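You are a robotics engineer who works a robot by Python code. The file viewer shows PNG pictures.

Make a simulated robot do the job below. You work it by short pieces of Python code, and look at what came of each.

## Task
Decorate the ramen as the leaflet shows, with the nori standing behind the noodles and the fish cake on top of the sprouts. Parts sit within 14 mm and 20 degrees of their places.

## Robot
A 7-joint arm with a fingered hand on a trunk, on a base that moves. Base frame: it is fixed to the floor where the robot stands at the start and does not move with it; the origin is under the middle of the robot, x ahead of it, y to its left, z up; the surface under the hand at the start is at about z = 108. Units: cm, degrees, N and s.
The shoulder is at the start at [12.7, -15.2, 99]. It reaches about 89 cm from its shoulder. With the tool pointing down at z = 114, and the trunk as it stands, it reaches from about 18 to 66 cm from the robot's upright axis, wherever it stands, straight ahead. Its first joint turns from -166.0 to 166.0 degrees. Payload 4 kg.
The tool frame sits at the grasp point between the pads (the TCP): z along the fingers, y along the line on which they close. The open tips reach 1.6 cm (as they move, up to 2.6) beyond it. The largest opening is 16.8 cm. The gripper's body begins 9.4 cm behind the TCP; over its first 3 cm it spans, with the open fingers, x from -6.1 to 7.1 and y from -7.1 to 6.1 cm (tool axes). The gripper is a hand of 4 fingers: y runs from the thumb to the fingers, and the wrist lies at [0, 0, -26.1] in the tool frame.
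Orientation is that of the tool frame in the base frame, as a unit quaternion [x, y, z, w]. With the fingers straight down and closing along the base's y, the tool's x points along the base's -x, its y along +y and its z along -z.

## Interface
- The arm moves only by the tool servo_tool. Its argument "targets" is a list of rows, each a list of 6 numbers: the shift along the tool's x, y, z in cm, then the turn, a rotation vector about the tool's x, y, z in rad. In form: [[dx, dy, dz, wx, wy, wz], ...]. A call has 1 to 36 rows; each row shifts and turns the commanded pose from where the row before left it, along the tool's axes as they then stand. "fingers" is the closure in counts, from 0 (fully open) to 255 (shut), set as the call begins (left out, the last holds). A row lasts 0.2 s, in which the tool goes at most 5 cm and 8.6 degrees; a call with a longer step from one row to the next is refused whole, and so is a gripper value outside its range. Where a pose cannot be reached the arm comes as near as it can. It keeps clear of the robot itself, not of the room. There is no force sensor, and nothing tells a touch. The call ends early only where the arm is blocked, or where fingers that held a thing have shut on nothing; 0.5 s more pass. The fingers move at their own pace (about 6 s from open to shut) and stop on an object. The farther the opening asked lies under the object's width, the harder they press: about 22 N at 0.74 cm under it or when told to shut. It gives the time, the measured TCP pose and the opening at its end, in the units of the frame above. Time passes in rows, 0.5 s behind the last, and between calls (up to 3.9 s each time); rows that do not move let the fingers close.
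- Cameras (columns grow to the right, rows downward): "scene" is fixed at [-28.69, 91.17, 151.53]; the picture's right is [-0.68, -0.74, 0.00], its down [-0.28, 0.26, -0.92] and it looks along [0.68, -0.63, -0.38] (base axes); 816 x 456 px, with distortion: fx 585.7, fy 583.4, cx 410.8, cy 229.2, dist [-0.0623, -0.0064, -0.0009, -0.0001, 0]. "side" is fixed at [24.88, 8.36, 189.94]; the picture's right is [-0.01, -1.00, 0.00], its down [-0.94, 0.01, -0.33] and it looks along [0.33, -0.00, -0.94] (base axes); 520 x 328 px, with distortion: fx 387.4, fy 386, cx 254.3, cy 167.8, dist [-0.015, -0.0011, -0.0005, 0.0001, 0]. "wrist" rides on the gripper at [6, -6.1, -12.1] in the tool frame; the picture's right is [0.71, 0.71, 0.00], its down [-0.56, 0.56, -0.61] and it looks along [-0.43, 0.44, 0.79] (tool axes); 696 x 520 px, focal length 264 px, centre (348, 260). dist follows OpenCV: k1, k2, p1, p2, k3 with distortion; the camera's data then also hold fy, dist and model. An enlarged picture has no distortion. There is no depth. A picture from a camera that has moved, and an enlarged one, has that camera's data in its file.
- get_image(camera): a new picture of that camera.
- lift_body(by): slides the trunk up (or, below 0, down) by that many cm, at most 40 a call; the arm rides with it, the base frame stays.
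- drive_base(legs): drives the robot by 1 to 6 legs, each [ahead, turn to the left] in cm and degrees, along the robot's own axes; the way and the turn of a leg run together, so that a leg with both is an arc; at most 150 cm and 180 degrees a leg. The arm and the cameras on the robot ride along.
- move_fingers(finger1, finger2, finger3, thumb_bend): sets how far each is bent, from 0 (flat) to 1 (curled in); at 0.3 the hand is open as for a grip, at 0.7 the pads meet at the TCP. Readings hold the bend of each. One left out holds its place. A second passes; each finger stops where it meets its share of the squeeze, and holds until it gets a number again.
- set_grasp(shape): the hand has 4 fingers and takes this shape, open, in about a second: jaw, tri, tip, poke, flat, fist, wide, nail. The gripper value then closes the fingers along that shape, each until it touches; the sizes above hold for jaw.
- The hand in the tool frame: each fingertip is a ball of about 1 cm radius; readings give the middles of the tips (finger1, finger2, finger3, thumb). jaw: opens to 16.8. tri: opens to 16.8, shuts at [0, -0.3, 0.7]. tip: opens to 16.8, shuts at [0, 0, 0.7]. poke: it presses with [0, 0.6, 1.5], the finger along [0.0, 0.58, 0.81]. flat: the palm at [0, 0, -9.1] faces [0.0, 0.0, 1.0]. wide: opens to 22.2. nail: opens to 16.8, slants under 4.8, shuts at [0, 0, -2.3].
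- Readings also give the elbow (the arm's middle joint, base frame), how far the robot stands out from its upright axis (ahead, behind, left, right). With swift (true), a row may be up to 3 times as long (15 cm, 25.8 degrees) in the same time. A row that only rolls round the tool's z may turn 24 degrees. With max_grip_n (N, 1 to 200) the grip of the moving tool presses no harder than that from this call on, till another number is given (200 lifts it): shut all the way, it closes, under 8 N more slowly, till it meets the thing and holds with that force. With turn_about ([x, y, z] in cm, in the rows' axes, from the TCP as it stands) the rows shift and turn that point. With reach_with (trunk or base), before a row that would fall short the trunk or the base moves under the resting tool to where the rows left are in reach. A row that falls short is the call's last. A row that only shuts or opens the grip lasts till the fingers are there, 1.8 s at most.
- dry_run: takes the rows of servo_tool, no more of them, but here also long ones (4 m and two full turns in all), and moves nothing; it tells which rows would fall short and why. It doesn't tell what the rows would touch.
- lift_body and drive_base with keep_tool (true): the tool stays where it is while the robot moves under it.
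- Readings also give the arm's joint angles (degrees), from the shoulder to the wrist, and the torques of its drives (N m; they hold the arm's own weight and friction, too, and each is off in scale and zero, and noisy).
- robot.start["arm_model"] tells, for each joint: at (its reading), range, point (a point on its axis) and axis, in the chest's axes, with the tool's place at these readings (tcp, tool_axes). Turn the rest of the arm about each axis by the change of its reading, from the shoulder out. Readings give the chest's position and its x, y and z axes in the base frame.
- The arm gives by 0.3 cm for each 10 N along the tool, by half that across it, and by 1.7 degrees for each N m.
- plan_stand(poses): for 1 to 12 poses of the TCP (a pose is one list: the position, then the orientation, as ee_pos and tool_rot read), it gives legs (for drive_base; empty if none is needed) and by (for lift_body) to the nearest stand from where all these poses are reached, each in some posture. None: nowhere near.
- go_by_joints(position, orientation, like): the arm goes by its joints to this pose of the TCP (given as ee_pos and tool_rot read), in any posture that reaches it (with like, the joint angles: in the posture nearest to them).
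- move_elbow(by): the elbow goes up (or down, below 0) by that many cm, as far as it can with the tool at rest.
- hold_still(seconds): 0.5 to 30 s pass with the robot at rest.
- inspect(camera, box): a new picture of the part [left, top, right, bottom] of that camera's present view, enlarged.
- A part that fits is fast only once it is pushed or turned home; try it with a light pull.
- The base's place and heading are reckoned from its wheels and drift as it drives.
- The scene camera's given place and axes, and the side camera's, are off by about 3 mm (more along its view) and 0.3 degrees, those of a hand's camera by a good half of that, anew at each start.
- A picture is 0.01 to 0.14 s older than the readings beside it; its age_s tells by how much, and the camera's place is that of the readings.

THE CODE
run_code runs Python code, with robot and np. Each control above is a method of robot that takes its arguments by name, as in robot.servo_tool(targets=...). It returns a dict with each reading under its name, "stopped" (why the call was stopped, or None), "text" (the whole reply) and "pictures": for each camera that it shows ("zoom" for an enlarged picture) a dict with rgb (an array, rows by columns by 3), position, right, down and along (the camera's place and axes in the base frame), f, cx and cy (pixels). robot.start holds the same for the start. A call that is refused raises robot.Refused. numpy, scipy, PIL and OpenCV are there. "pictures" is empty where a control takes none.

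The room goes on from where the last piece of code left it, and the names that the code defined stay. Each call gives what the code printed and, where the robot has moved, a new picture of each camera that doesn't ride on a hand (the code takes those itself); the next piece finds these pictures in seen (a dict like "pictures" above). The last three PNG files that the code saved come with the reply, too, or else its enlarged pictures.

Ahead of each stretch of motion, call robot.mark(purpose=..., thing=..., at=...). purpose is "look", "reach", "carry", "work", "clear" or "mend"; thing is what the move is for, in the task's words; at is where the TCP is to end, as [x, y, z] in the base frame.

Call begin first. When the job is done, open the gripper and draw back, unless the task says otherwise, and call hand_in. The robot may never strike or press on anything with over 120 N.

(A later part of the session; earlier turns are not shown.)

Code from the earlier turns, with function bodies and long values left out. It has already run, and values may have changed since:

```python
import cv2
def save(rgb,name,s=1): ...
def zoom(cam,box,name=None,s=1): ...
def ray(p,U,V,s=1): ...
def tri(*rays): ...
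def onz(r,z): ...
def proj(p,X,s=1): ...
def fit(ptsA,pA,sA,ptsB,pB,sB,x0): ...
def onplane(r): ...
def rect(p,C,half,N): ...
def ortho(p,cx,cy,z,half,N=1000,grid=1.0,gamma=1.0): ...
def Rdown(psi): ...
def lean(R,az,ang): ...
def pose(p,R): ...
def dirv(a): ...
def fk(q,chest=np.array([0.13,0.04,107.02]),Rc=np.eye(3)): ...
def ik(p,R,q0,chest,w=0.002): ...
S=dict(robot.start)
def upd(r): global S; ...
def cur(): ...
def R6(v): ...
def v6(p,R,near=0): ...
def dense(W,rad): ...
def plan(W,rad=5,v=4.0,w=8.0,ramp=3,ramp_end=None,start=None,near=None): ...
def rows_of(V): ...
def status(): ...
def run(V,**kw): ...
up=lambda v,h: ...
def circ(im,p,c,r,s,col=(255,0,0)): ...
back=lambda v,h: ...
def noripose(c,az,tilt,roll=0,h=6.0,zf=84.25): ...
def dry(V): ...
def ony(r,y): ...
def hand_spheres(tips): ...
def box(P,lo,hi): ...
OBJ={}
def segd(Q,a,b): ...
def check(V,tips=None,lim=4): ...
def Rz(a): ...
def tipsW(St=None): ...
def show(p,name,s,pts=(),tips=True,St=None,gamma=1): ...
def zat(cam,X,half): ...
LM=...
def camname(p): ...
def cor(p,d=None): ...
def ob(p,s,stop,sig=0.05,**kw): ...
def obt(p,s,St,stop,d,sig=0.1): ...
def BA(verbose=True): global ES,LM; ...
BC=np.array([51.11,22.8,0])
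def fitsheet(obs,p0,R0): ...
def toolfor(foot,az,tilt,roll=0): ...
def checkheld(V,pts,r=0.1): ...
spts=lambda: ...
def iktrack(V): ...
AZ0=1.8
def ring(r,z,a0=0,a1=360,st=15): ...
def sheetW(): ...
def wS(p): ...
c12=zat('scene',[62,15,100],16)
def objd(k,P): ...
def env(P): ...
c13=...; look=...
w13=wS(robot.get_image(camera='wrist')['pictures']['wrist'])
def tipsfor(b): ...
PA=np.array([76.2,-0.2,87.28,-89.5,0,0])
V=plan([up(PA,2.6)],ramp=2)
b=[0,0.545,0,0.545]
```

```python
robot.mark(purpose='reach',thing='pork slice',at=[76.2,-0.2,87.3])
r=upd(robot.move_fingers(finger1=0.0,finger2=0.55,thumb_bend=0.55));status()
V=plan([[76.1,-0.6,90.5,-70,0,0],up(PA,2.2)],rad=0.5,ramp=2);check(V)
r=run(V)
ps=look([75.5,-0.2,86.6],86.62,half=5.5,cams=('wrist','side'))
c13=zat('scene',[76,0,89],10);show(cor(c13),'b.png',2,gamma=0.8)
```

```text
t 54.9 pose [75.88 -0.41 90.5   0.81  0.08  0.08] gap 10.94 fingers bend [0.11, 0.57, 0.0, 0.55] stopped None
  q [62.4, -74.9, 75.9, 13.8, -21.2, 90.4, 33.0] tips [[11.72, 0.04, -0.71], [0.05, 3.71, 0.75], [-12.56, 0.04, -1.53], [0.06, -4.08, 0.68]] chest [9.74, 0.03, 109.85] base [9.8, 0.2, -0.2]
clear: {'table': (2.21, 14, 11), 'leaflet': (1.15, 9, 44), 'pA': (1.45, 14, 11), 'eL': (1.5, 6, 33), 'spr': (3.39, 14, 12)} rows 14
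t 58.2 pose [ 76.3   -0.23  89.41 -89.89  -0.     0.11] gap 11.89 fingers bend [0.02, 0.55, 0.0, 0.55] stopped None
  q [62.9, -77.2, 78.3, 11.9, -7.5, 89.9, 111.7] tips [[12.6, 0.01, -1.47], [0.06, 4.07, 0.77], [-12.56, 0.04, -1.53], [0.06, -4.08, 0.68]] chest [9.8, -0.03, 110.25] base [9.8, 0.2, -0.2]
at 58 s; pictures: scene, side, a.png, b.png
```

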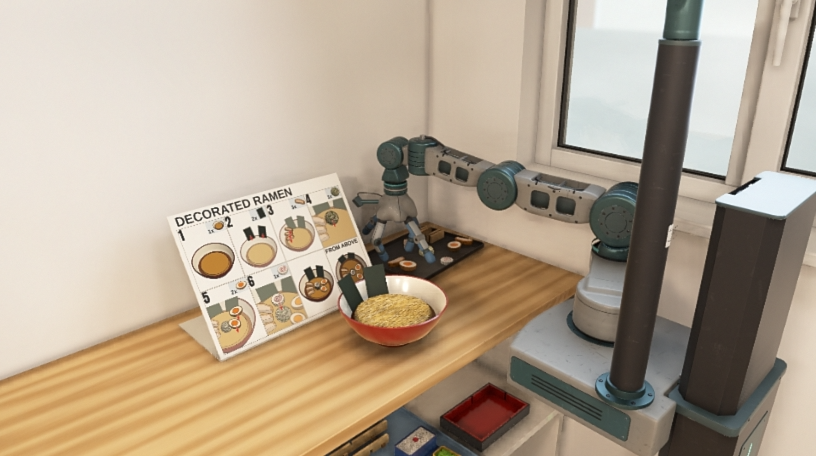

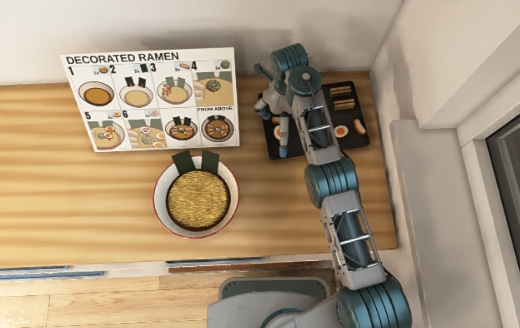

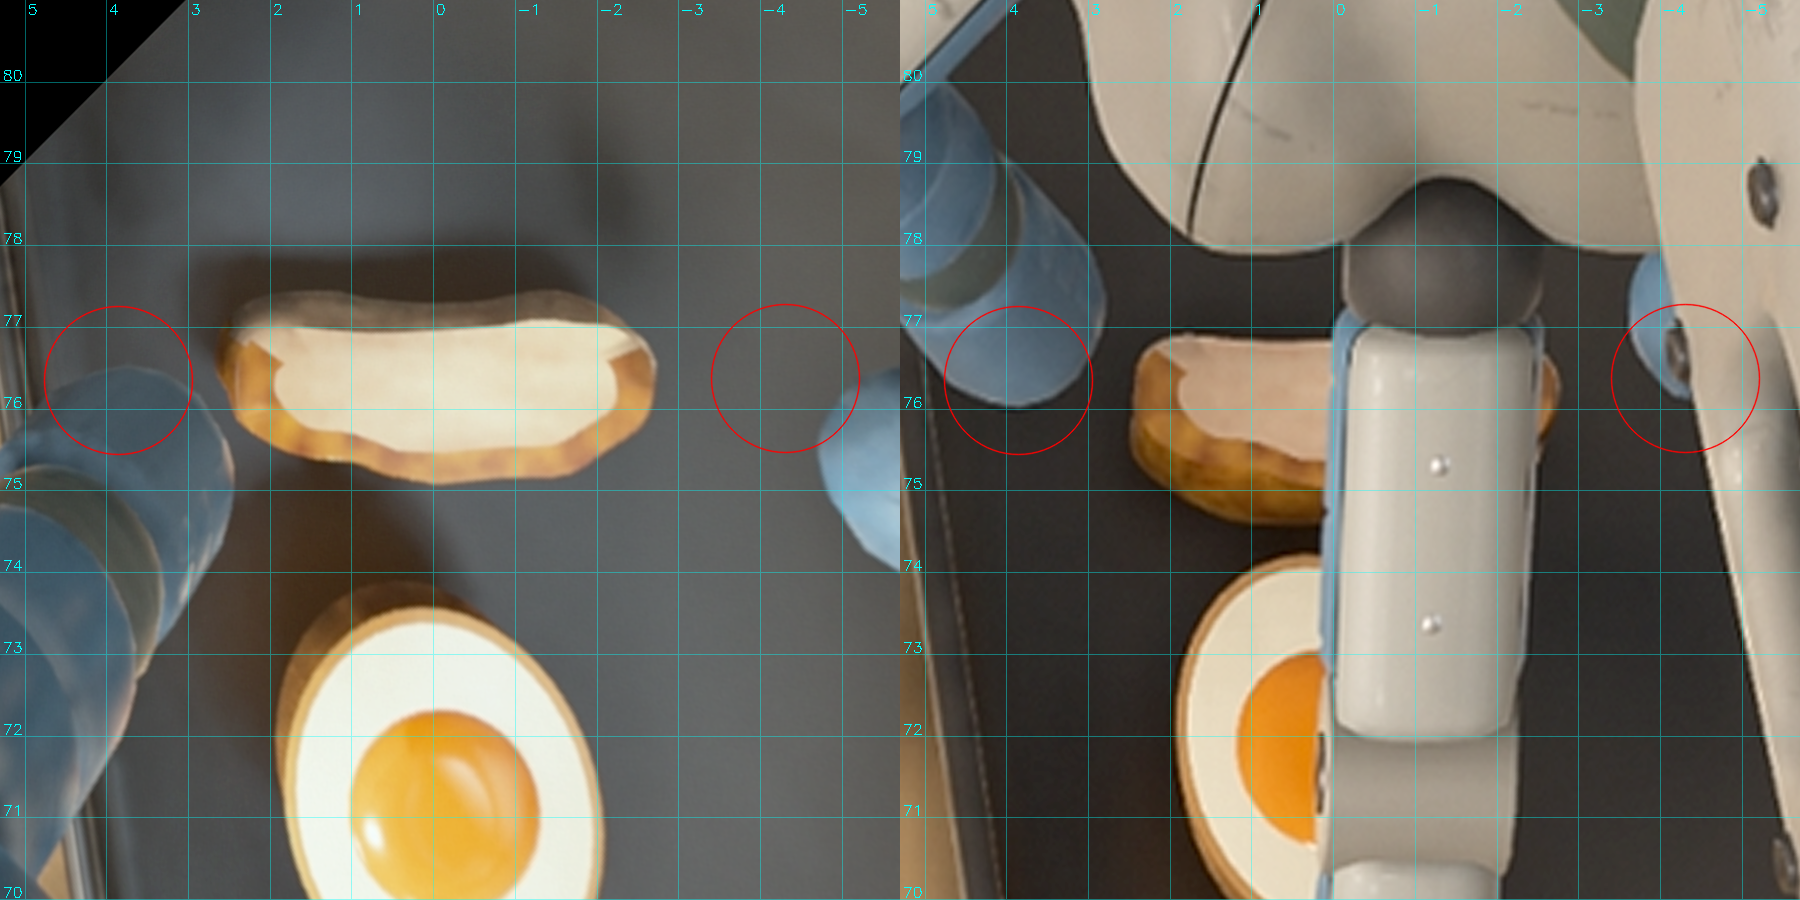

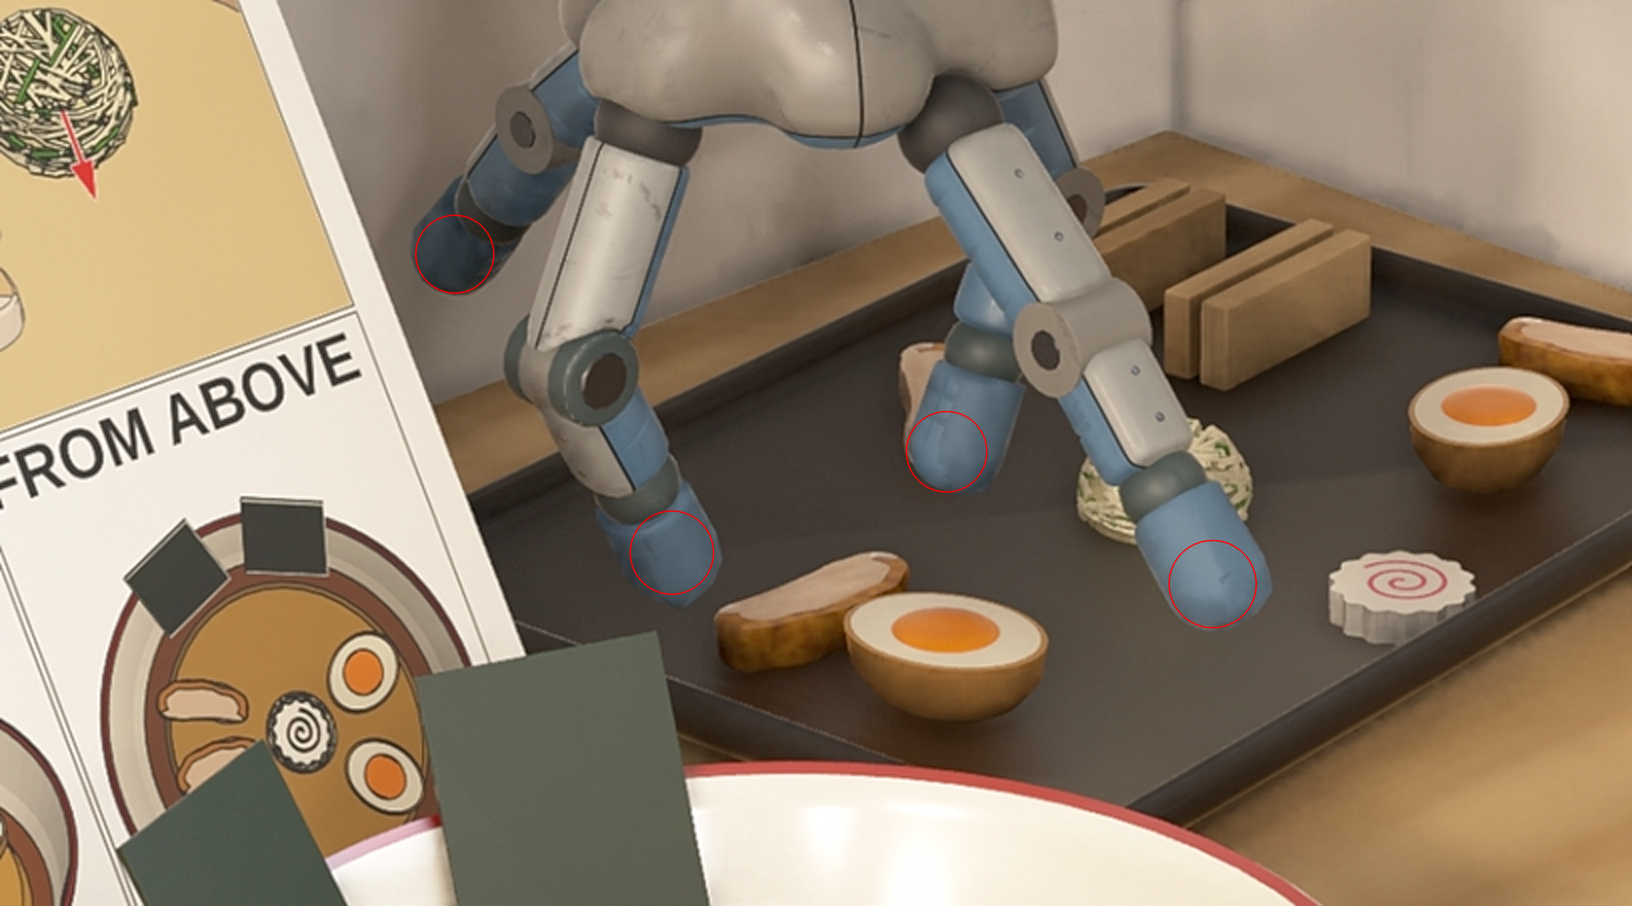

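```python
PA=np.array([76.25,-0.38,87.3,-89.5,0,0])
V=plan([PA],v=0.8,ramp=2)
r=run(V,max_grip_n=8)
ps=look([75.5,-0.2,86.6],86.62,half=5.5,cams=('wrist','side'))
c14=zat('scene',[76,0,87],6);show(cor(c14),'b.png',2,gamma=0.7)
print(S['joint torques'])
```

```text
t 59.6 pose [ 76.06  -0.23  87.25 -89.31   0.     0.  ] gap 11.89 fingers bend [0.02, 0.55, 0.0, 0.55] stopped None
  q [63.6, -77.9, 82.7, 7.8, -7.0, 89.6, 110.7] tips [[12.6, 0.01, -1.47], [0.06, 4.07, 0.77], [-12.56, 0.04, -1.53], [0.06, -4.08, 0.68]] chest [9.76, -0.04, 110.25] base [9.8, 0.2, -0.2]
[0.23, -0.5, -18.39, -7.31, 0.11, 0.08, -0.02]
at 60 s; pictures: scene, side, a.png, b.png
```

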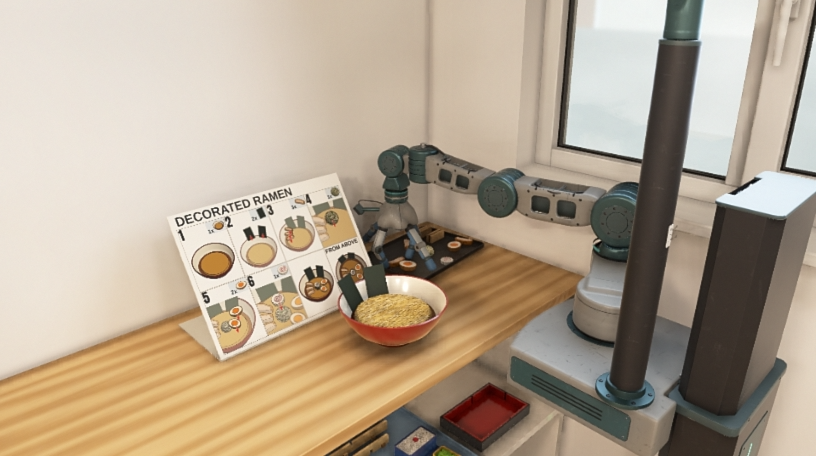

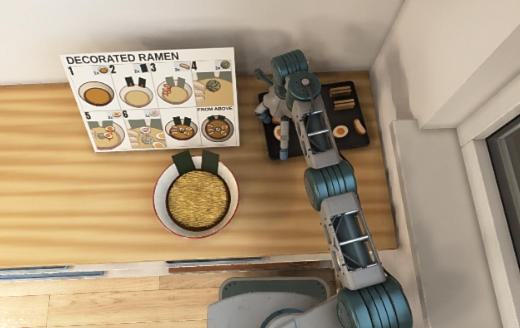

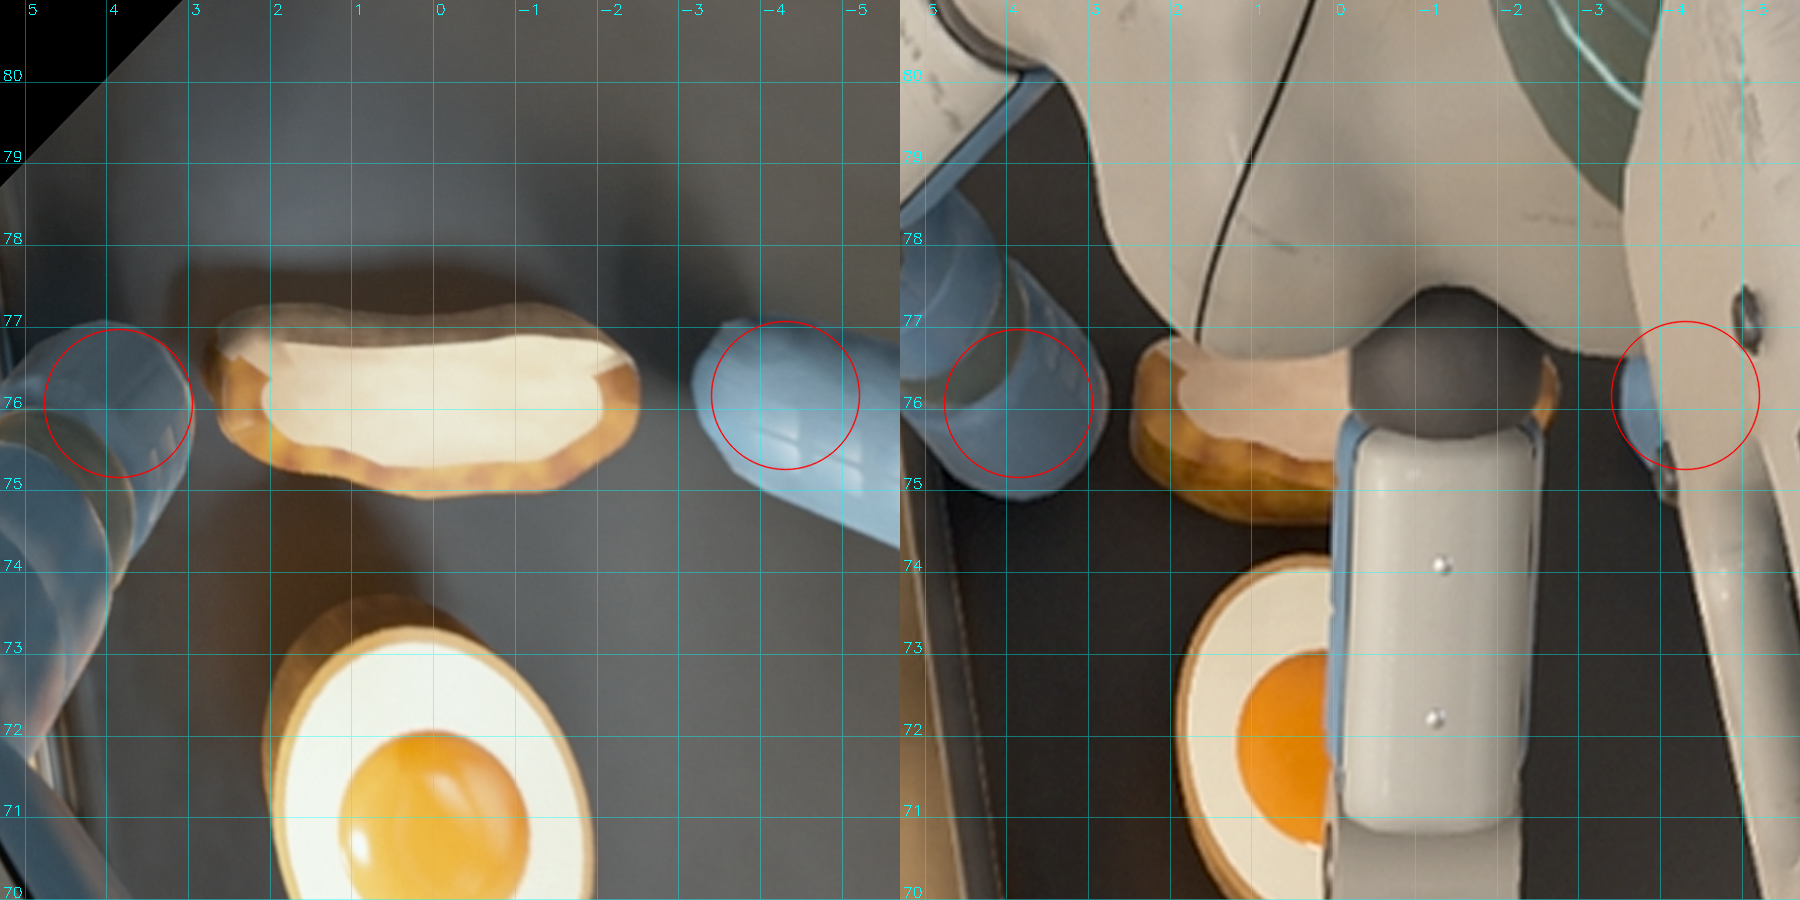

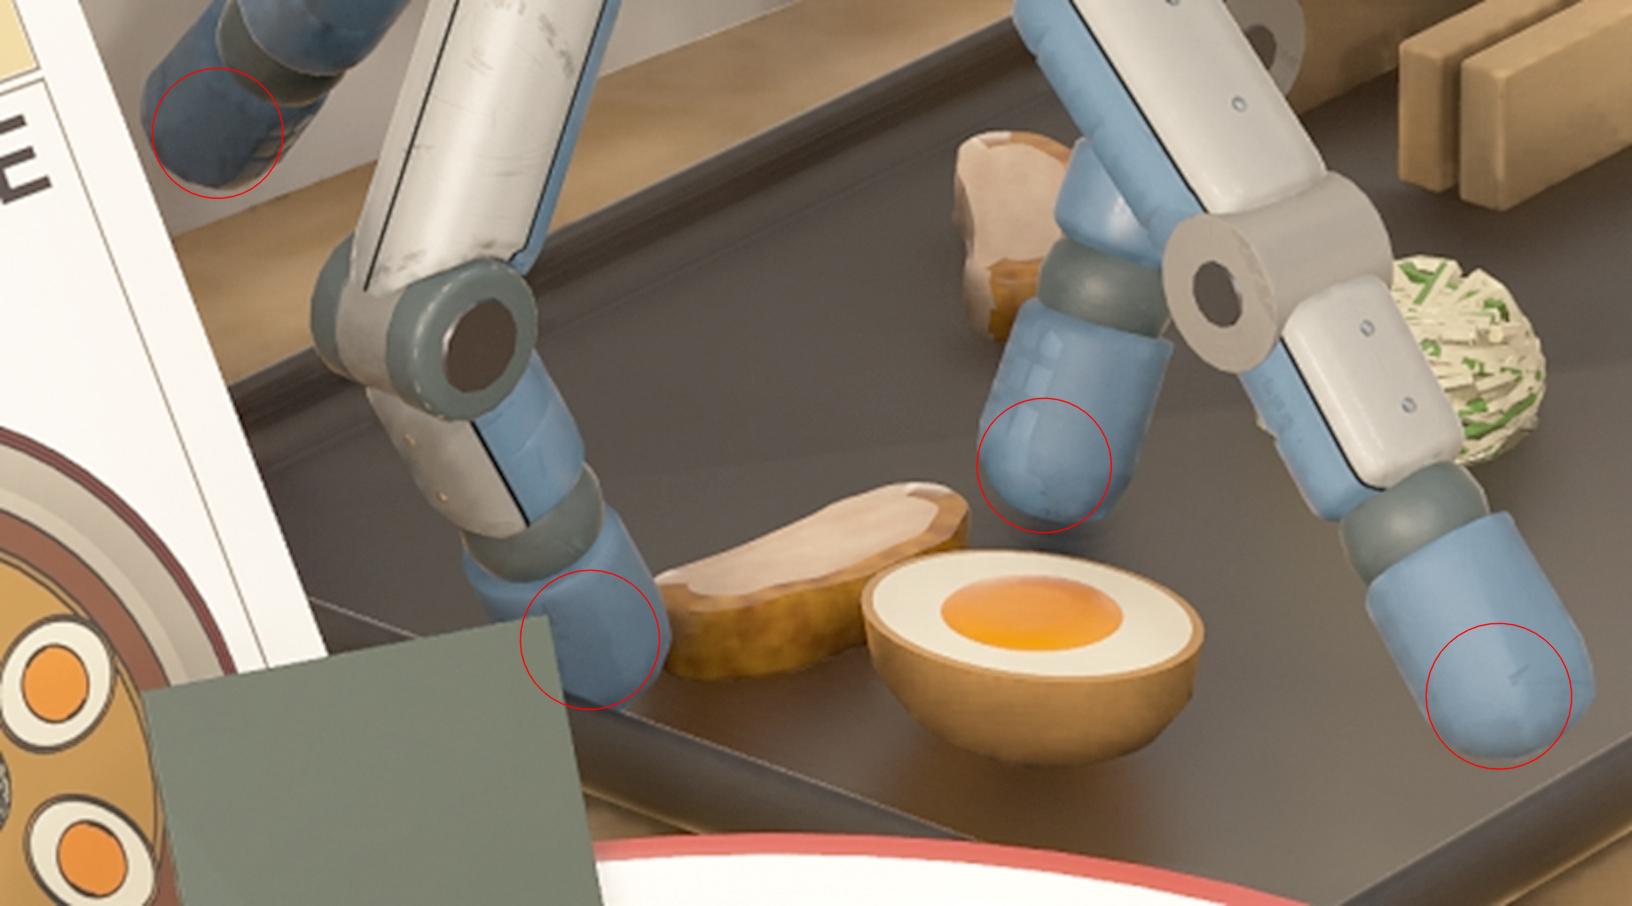

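```python
CMD=np.array([76.15,-0.35,87.36,-89.4,0,0.0])
def P_(W,**kw): return plan(W,start=CMD.copy(),**kw)
def go(V,K=0.35,**kw):
    global CMD
    r=run(V,**kw);m=v6(*cur(),near=V[-1][3]);e=m-V[-1]
    CMD=m if (r['stopped'] or np.abs(e[:3]).max()>0.6) else V[-1]+K*e
    print('  resid',e,'torques',S['joint torques']);return r
r=go(np.array([CMD,CMD+[0,0,-0.16,0,0,0]]),K=0.2)
r=upd(robot.move_fingers(finger2=0.61,thumb_bend=0.585));status()
ps=look([75.5,-0.2,86.6],86.62,half=5.5,cams=('wrist',))
c14=zat('scene',[76,0,87],6);show(cor(c14),'b.png',2,gamma=0.7)
```

```text
t 60.1 pose [ 76.2   -0.28  87.15 -89.31   0.     0.  ] gap 11.89 fingers bend [0.02, 0.55, 0.0, 0.55] stopped None
  q [63.6, -77.9, 82.9, 7.5, -6.9, 89.6, 110.6] tips [[12.6, 0.01, -1.47], [0.06, 4.07, 0.77], [-12.56, 0.04, -1.53], [0.06, -4.08, 0.68]] chest [9.76, -0.04, 110.25] base [9.8, 0.2, -0.2]
  resid [ 0.05  0.07 -0.05  0.09  0.    0.  ] torques [-0.96, 0.22, -18.25, -6.96, 0.15, 0.0, -0.03]
t 60.9 pose [ 76.11  -0.39  87.31 -89.31   0.     0.  ] gap 11.68 fingers bend [0.02, 0.56, 0.0, 0.59] stopped None
  q [63.4, -77.7, 83.4, 6.4, -6.8, 90.3, 110.5] tips [[12.6, 0.01, -1.47], [0.01, 3.87, 0.75], [-12.56, 0.04, -1.53], [0.02, -3.38, 0.77]] chest [9.76, -0.04, 110.25] base [9.8, 0.2, -0.2]
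at 61 s; pictures: scene, side, a.png, b.png
```

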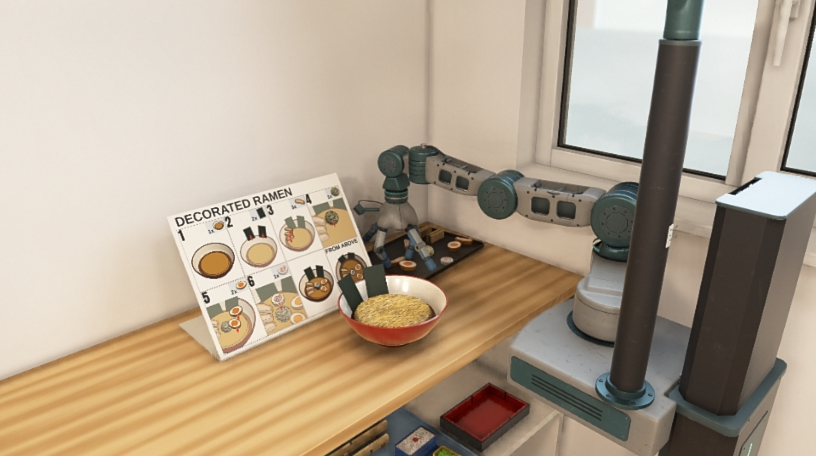

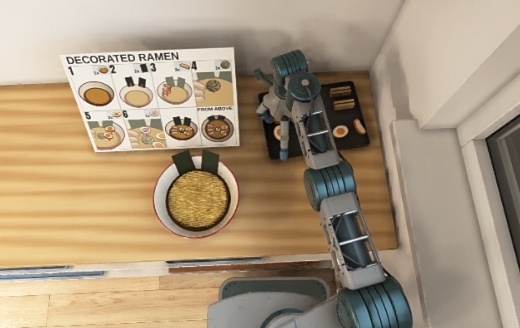

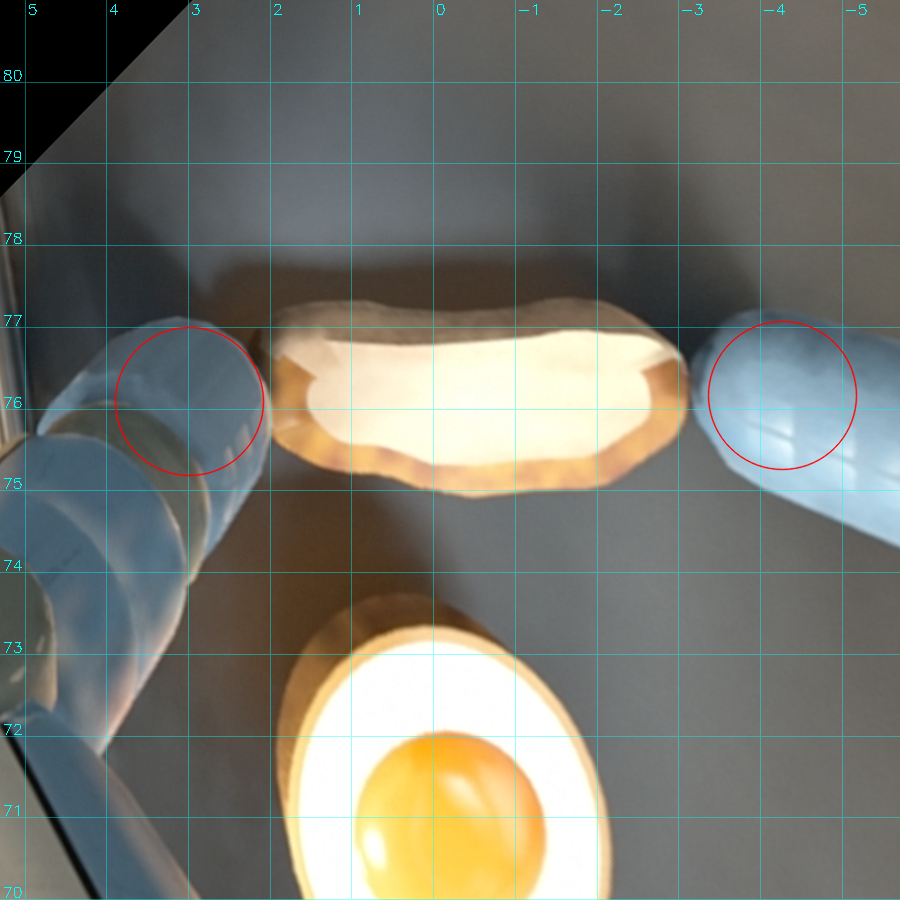

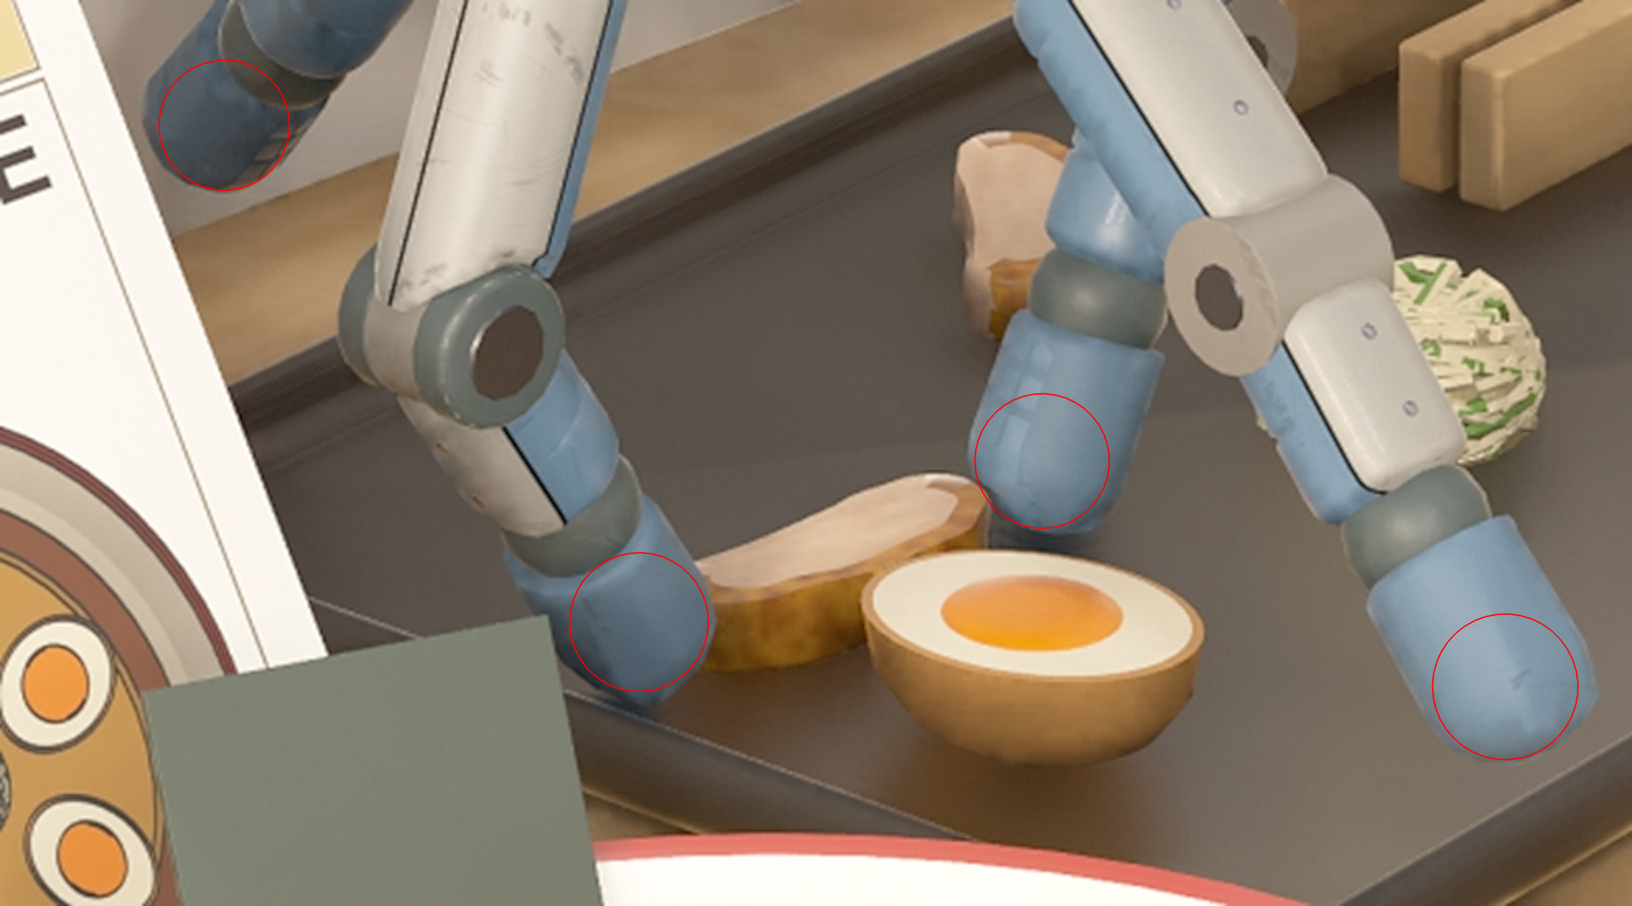

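```python
print(S['joint torques'])
r=go(np.array([CMD]+[CMD+[0,0,0.17,0,0,0]]*3),K=0.2)
ps=look([75.5,-0.2,86.6],86.62,half=5.5,cams=('wrist',))
c14=zat('scene',[76,0,87],6);show(cor(c14),'b.png',2,gamma=0.7)
```

```text
[-1.06, -0.17, -16.98, -6.44, 0.13, 0.27, -0.01]
t 61.6 pose [ 76.09  -0.38  87.33 -89.31   0.11   0.  ] gap 11.69 fingers bend [0.02, 0.56, 0.0, 0.58] stopped None
  q [63.5, -77.8, 83.0, 7.1, -6.9, 90.0, 110.6] tips [[12.6, 0.01, -1.47], [0.01, 3.87, 0.75], [-12.56, 0.04, -1.53], [0.02, -3.38, 0.77]] chest [9.76, -0.03, 110.25] base [9.8, 0.2, -0.2]
  resid [-0.07 -0.04 -0.03  0.07  0.11  0.  ] torques [0.14, -0.57, -18.46, -6.72, -0.09, -0.1, 0.04]
at 62 s; pictures: scene, side, a.png, b.png
```

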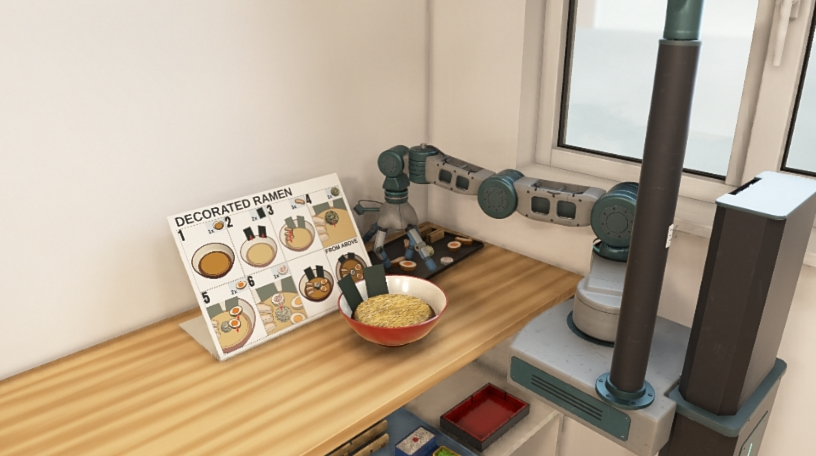

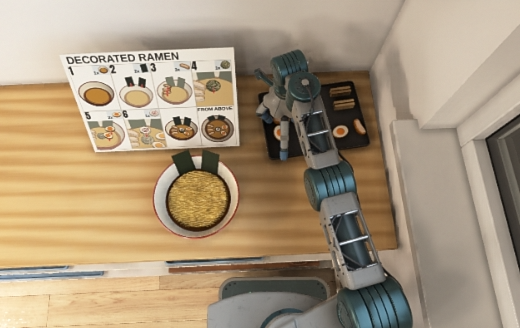

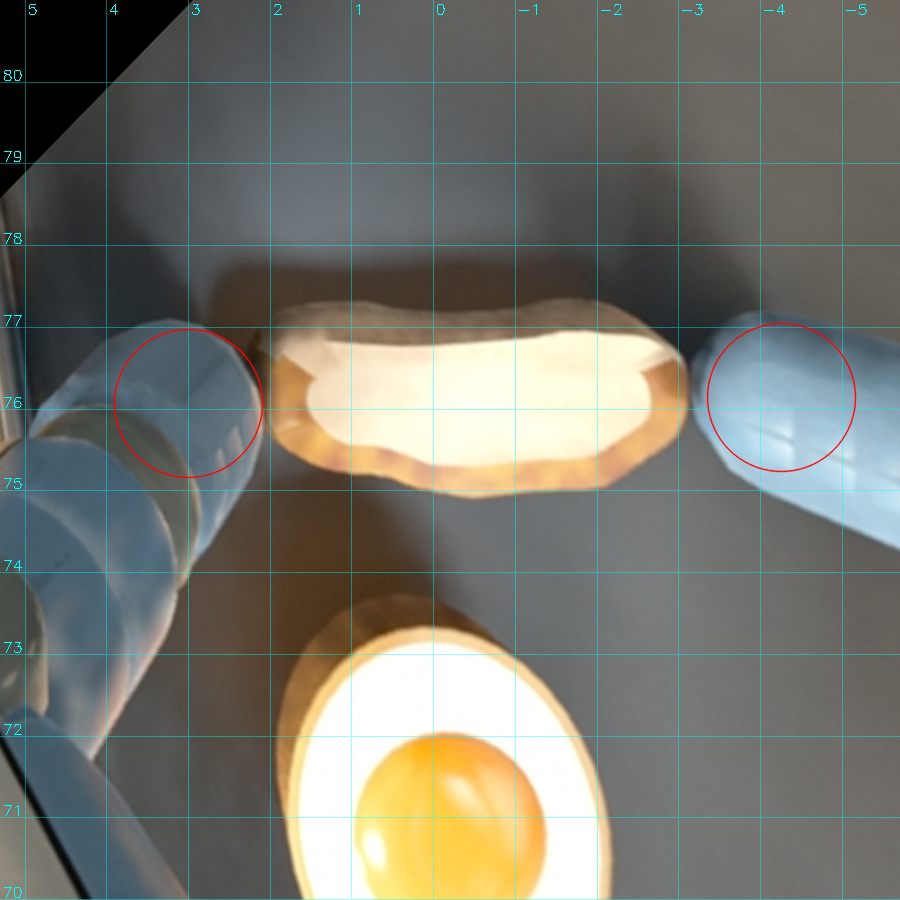

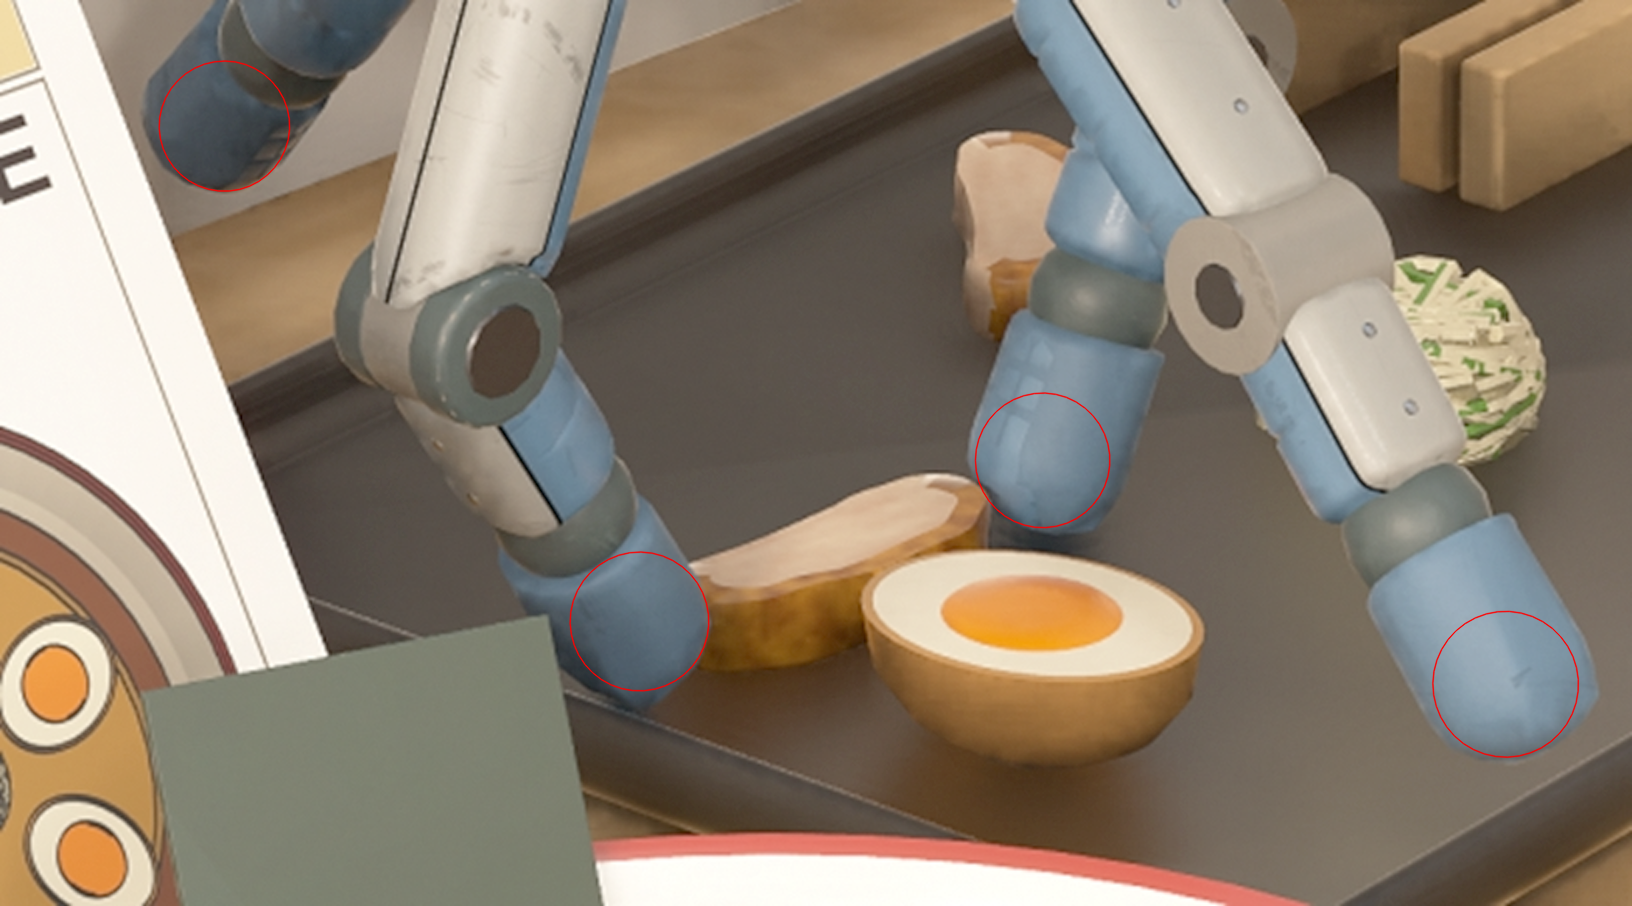

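```python
r=go(np.array([CMD,CMD+[0,0,0.12,0,0,0]]),K=0.2)
r=upd(robot.move_fingers(finger2=0.60,thumb_bend=0.592));status();print(S['joint torques'])
ps=look([75.5,-0.2,86.6],86.62,half=5.5,cams=('wrist',))
c14=zat('scene',[76,0,87],6);show(cor(c14),'b.png',2,gamma=0.7)
```

```text
t 62.2 pose [ 76.08  -0.3   87.41 -89.31   0.11   0.  ] gap 11.69 fingers bend [0.02, 0.56, 0.0, 0.58] stopped None
  q [63.6, -77.9, 82.6, 7.7, -6.9, 89.8, 110.6] tips [[12.6, 0.01, -1.47], [0.01, 3.66, 0.85], [-12.56, 0.04, -1.53], [0.02, -3.38, 0.77]] chest [9.77, -0.04, 110.25] base [9.8, 0.2, -0.2]
  resid [-0.07  0.04 -0.06  0.06  0.09  0.  ] torques [0.15, -0.16, -18.65, -6.82, -0.02, -0.08, 0.03]
t 63.4 pose [ 76.09  -0.31  87.41 -89.31   0.     0.  ] gap 11.65 fingers bend [0.02, 0.59, 0.0, 0.58] stopped None
  q [63.6, -77.9, 82.5, 7.8, -6.9, 89.7, 110.6] tips [[12.6, 0.01, -1.47], [0.0, 3.28, 0.74], [-12.56, 0.04, -1.53], [0.04, -3.3, 0.62]] chest [9.77, -0.04, 110.25] base [9.8, 0.2, -0.2]
[-0.52, 0.02, -18.27, -7.34, 0.07, 0.1, 0.02]
at 63 s; pictures: scene, side, a.png, b.png
```

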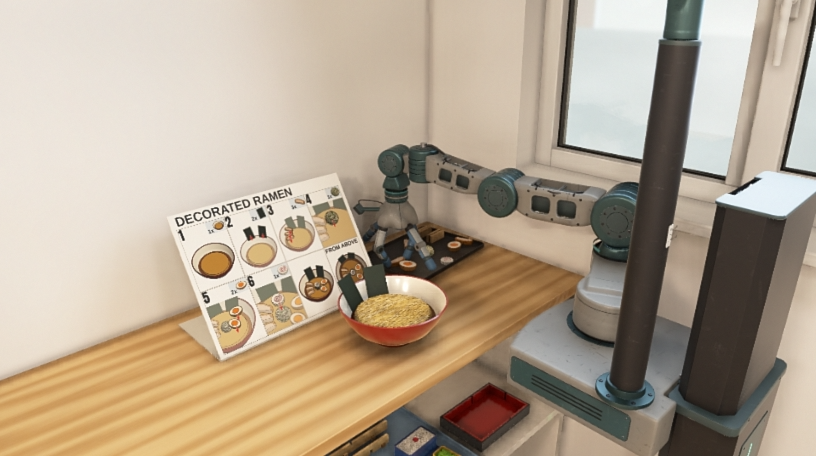

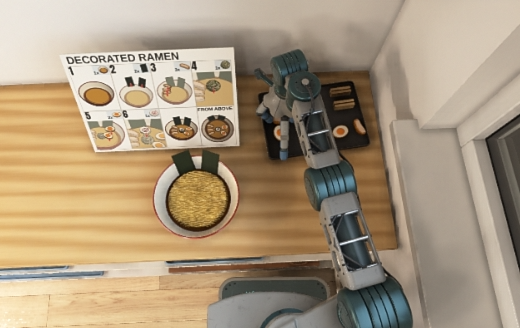

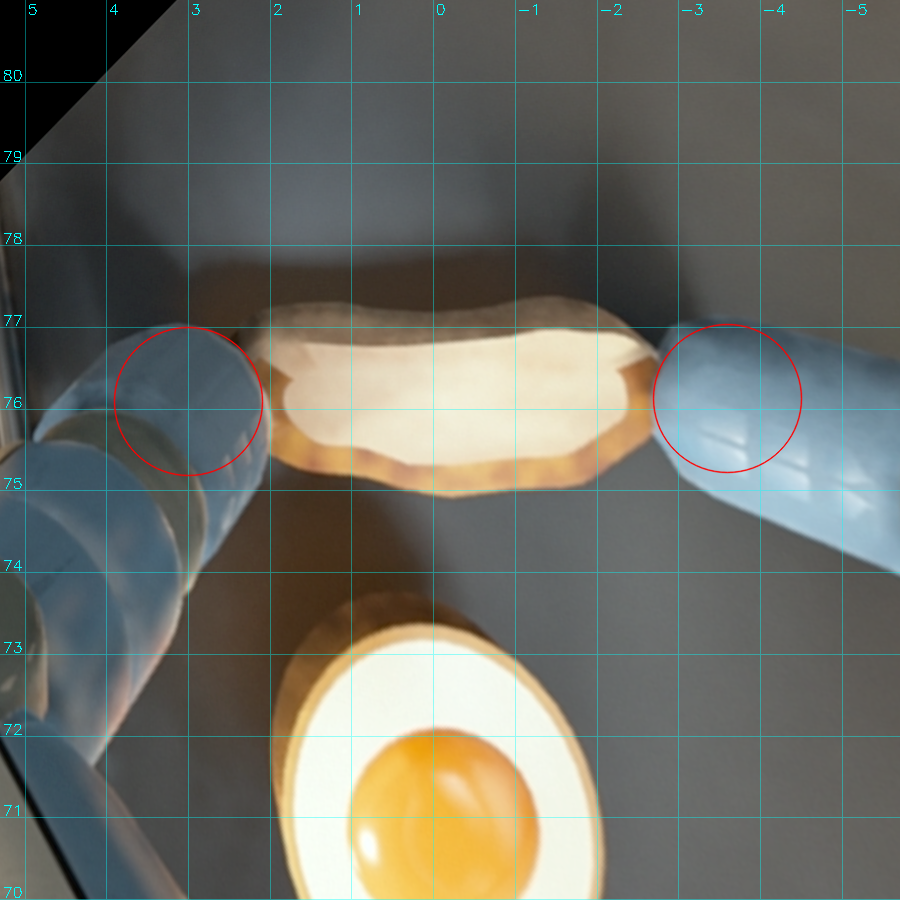

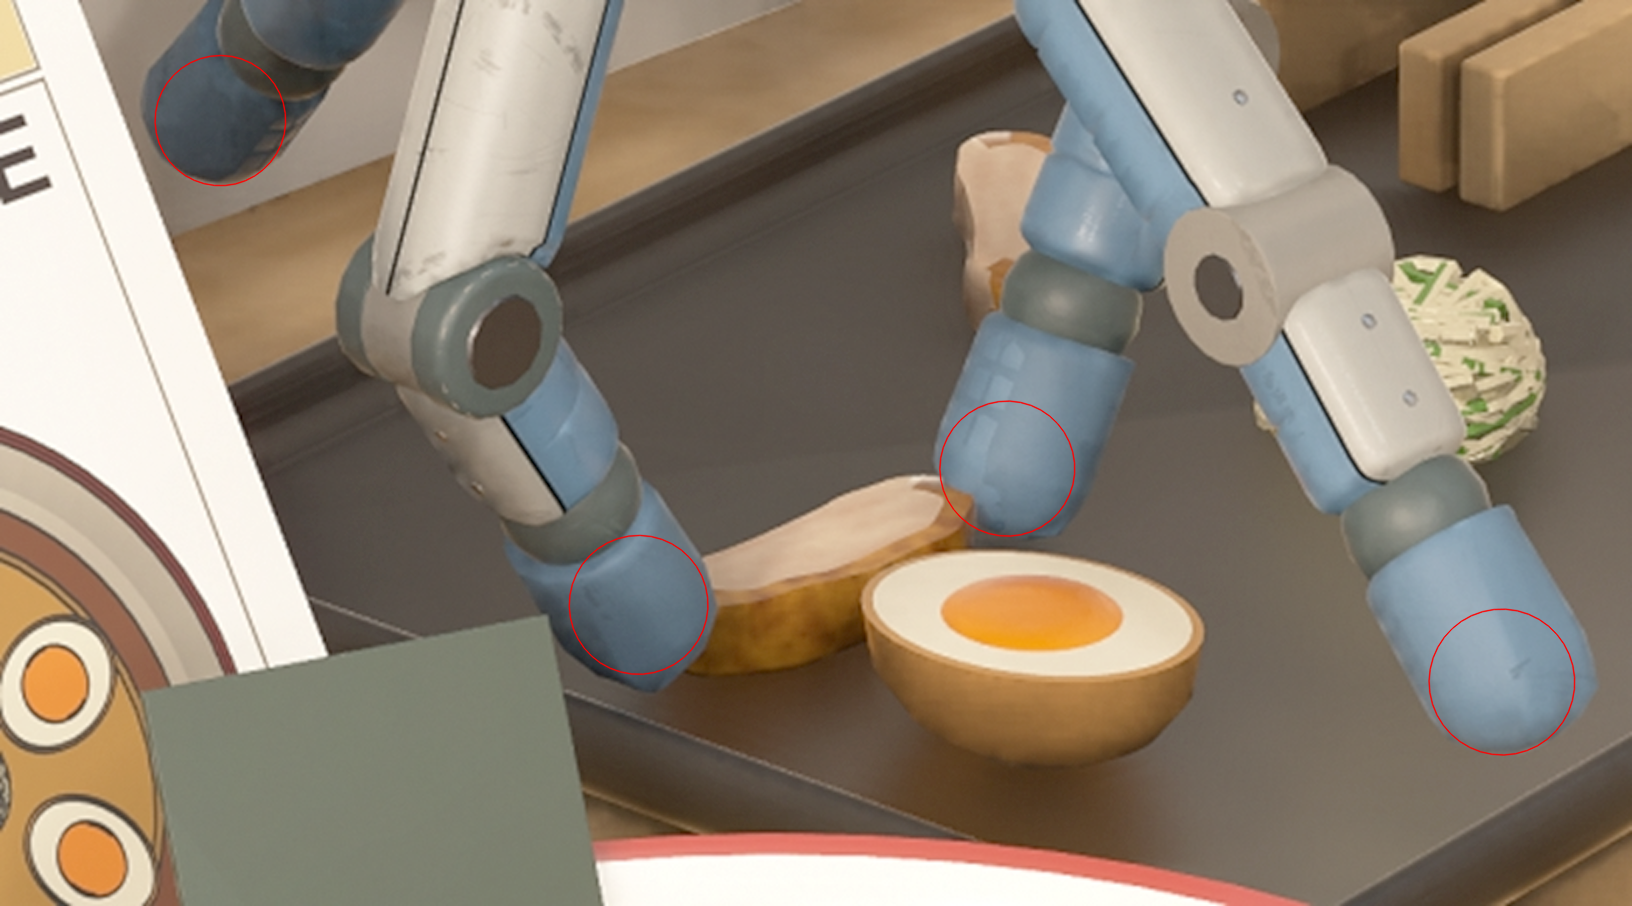

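```python
def uv(u,v,z=0): return BC+v*dirv(AZ0)+u*dirv(AZ0-90)+[0,0,z]
robot.mark(purpose='carry',thing='pork slice',at=[float(x) for x in uv(-4.2,-3.0,93.0)])
V=P_([CMD+[-0.3,0,2.6,0,0,0]],v=0.9,ramp=3,ramp_end=1.5);r=go(V)
ps=look([75.5,-0.2,89.2],89.2,half=5.5,cams=('wrist',))
c14=zat('scene',[76,0,88],6);show(cor(c14),'b.png',2,gamma=0.7)
```

```text
t 64.9 pose [ 75.84  -0.18  89.95 -89.31   0.     0.  ] gap 11.64 fingers bend [0.02, 0.59, 0.0, 0.58] stopped None
  q [64.3, -78.8, 76.9, 13.4, -6.8, 89.7, 110.7] tips [[12.6, 0.01, -1.47], [0.0, 3.28, 0.74], [-12.56, 0.04, -1.53], [0.0, -3.17, 0.6]] chest [9.78, -0.03, 110.25] base [9.8, 0.2, -0.2]
  resid [ 0.01  0.16 -0.11  0.04 -0.04 -0.  ] torques [-0.87, 0.35, -18.21, -7.27, 0.18, 0.12, 0.0]
at 65 s; pictures: scene, side, a.png, b.png
```

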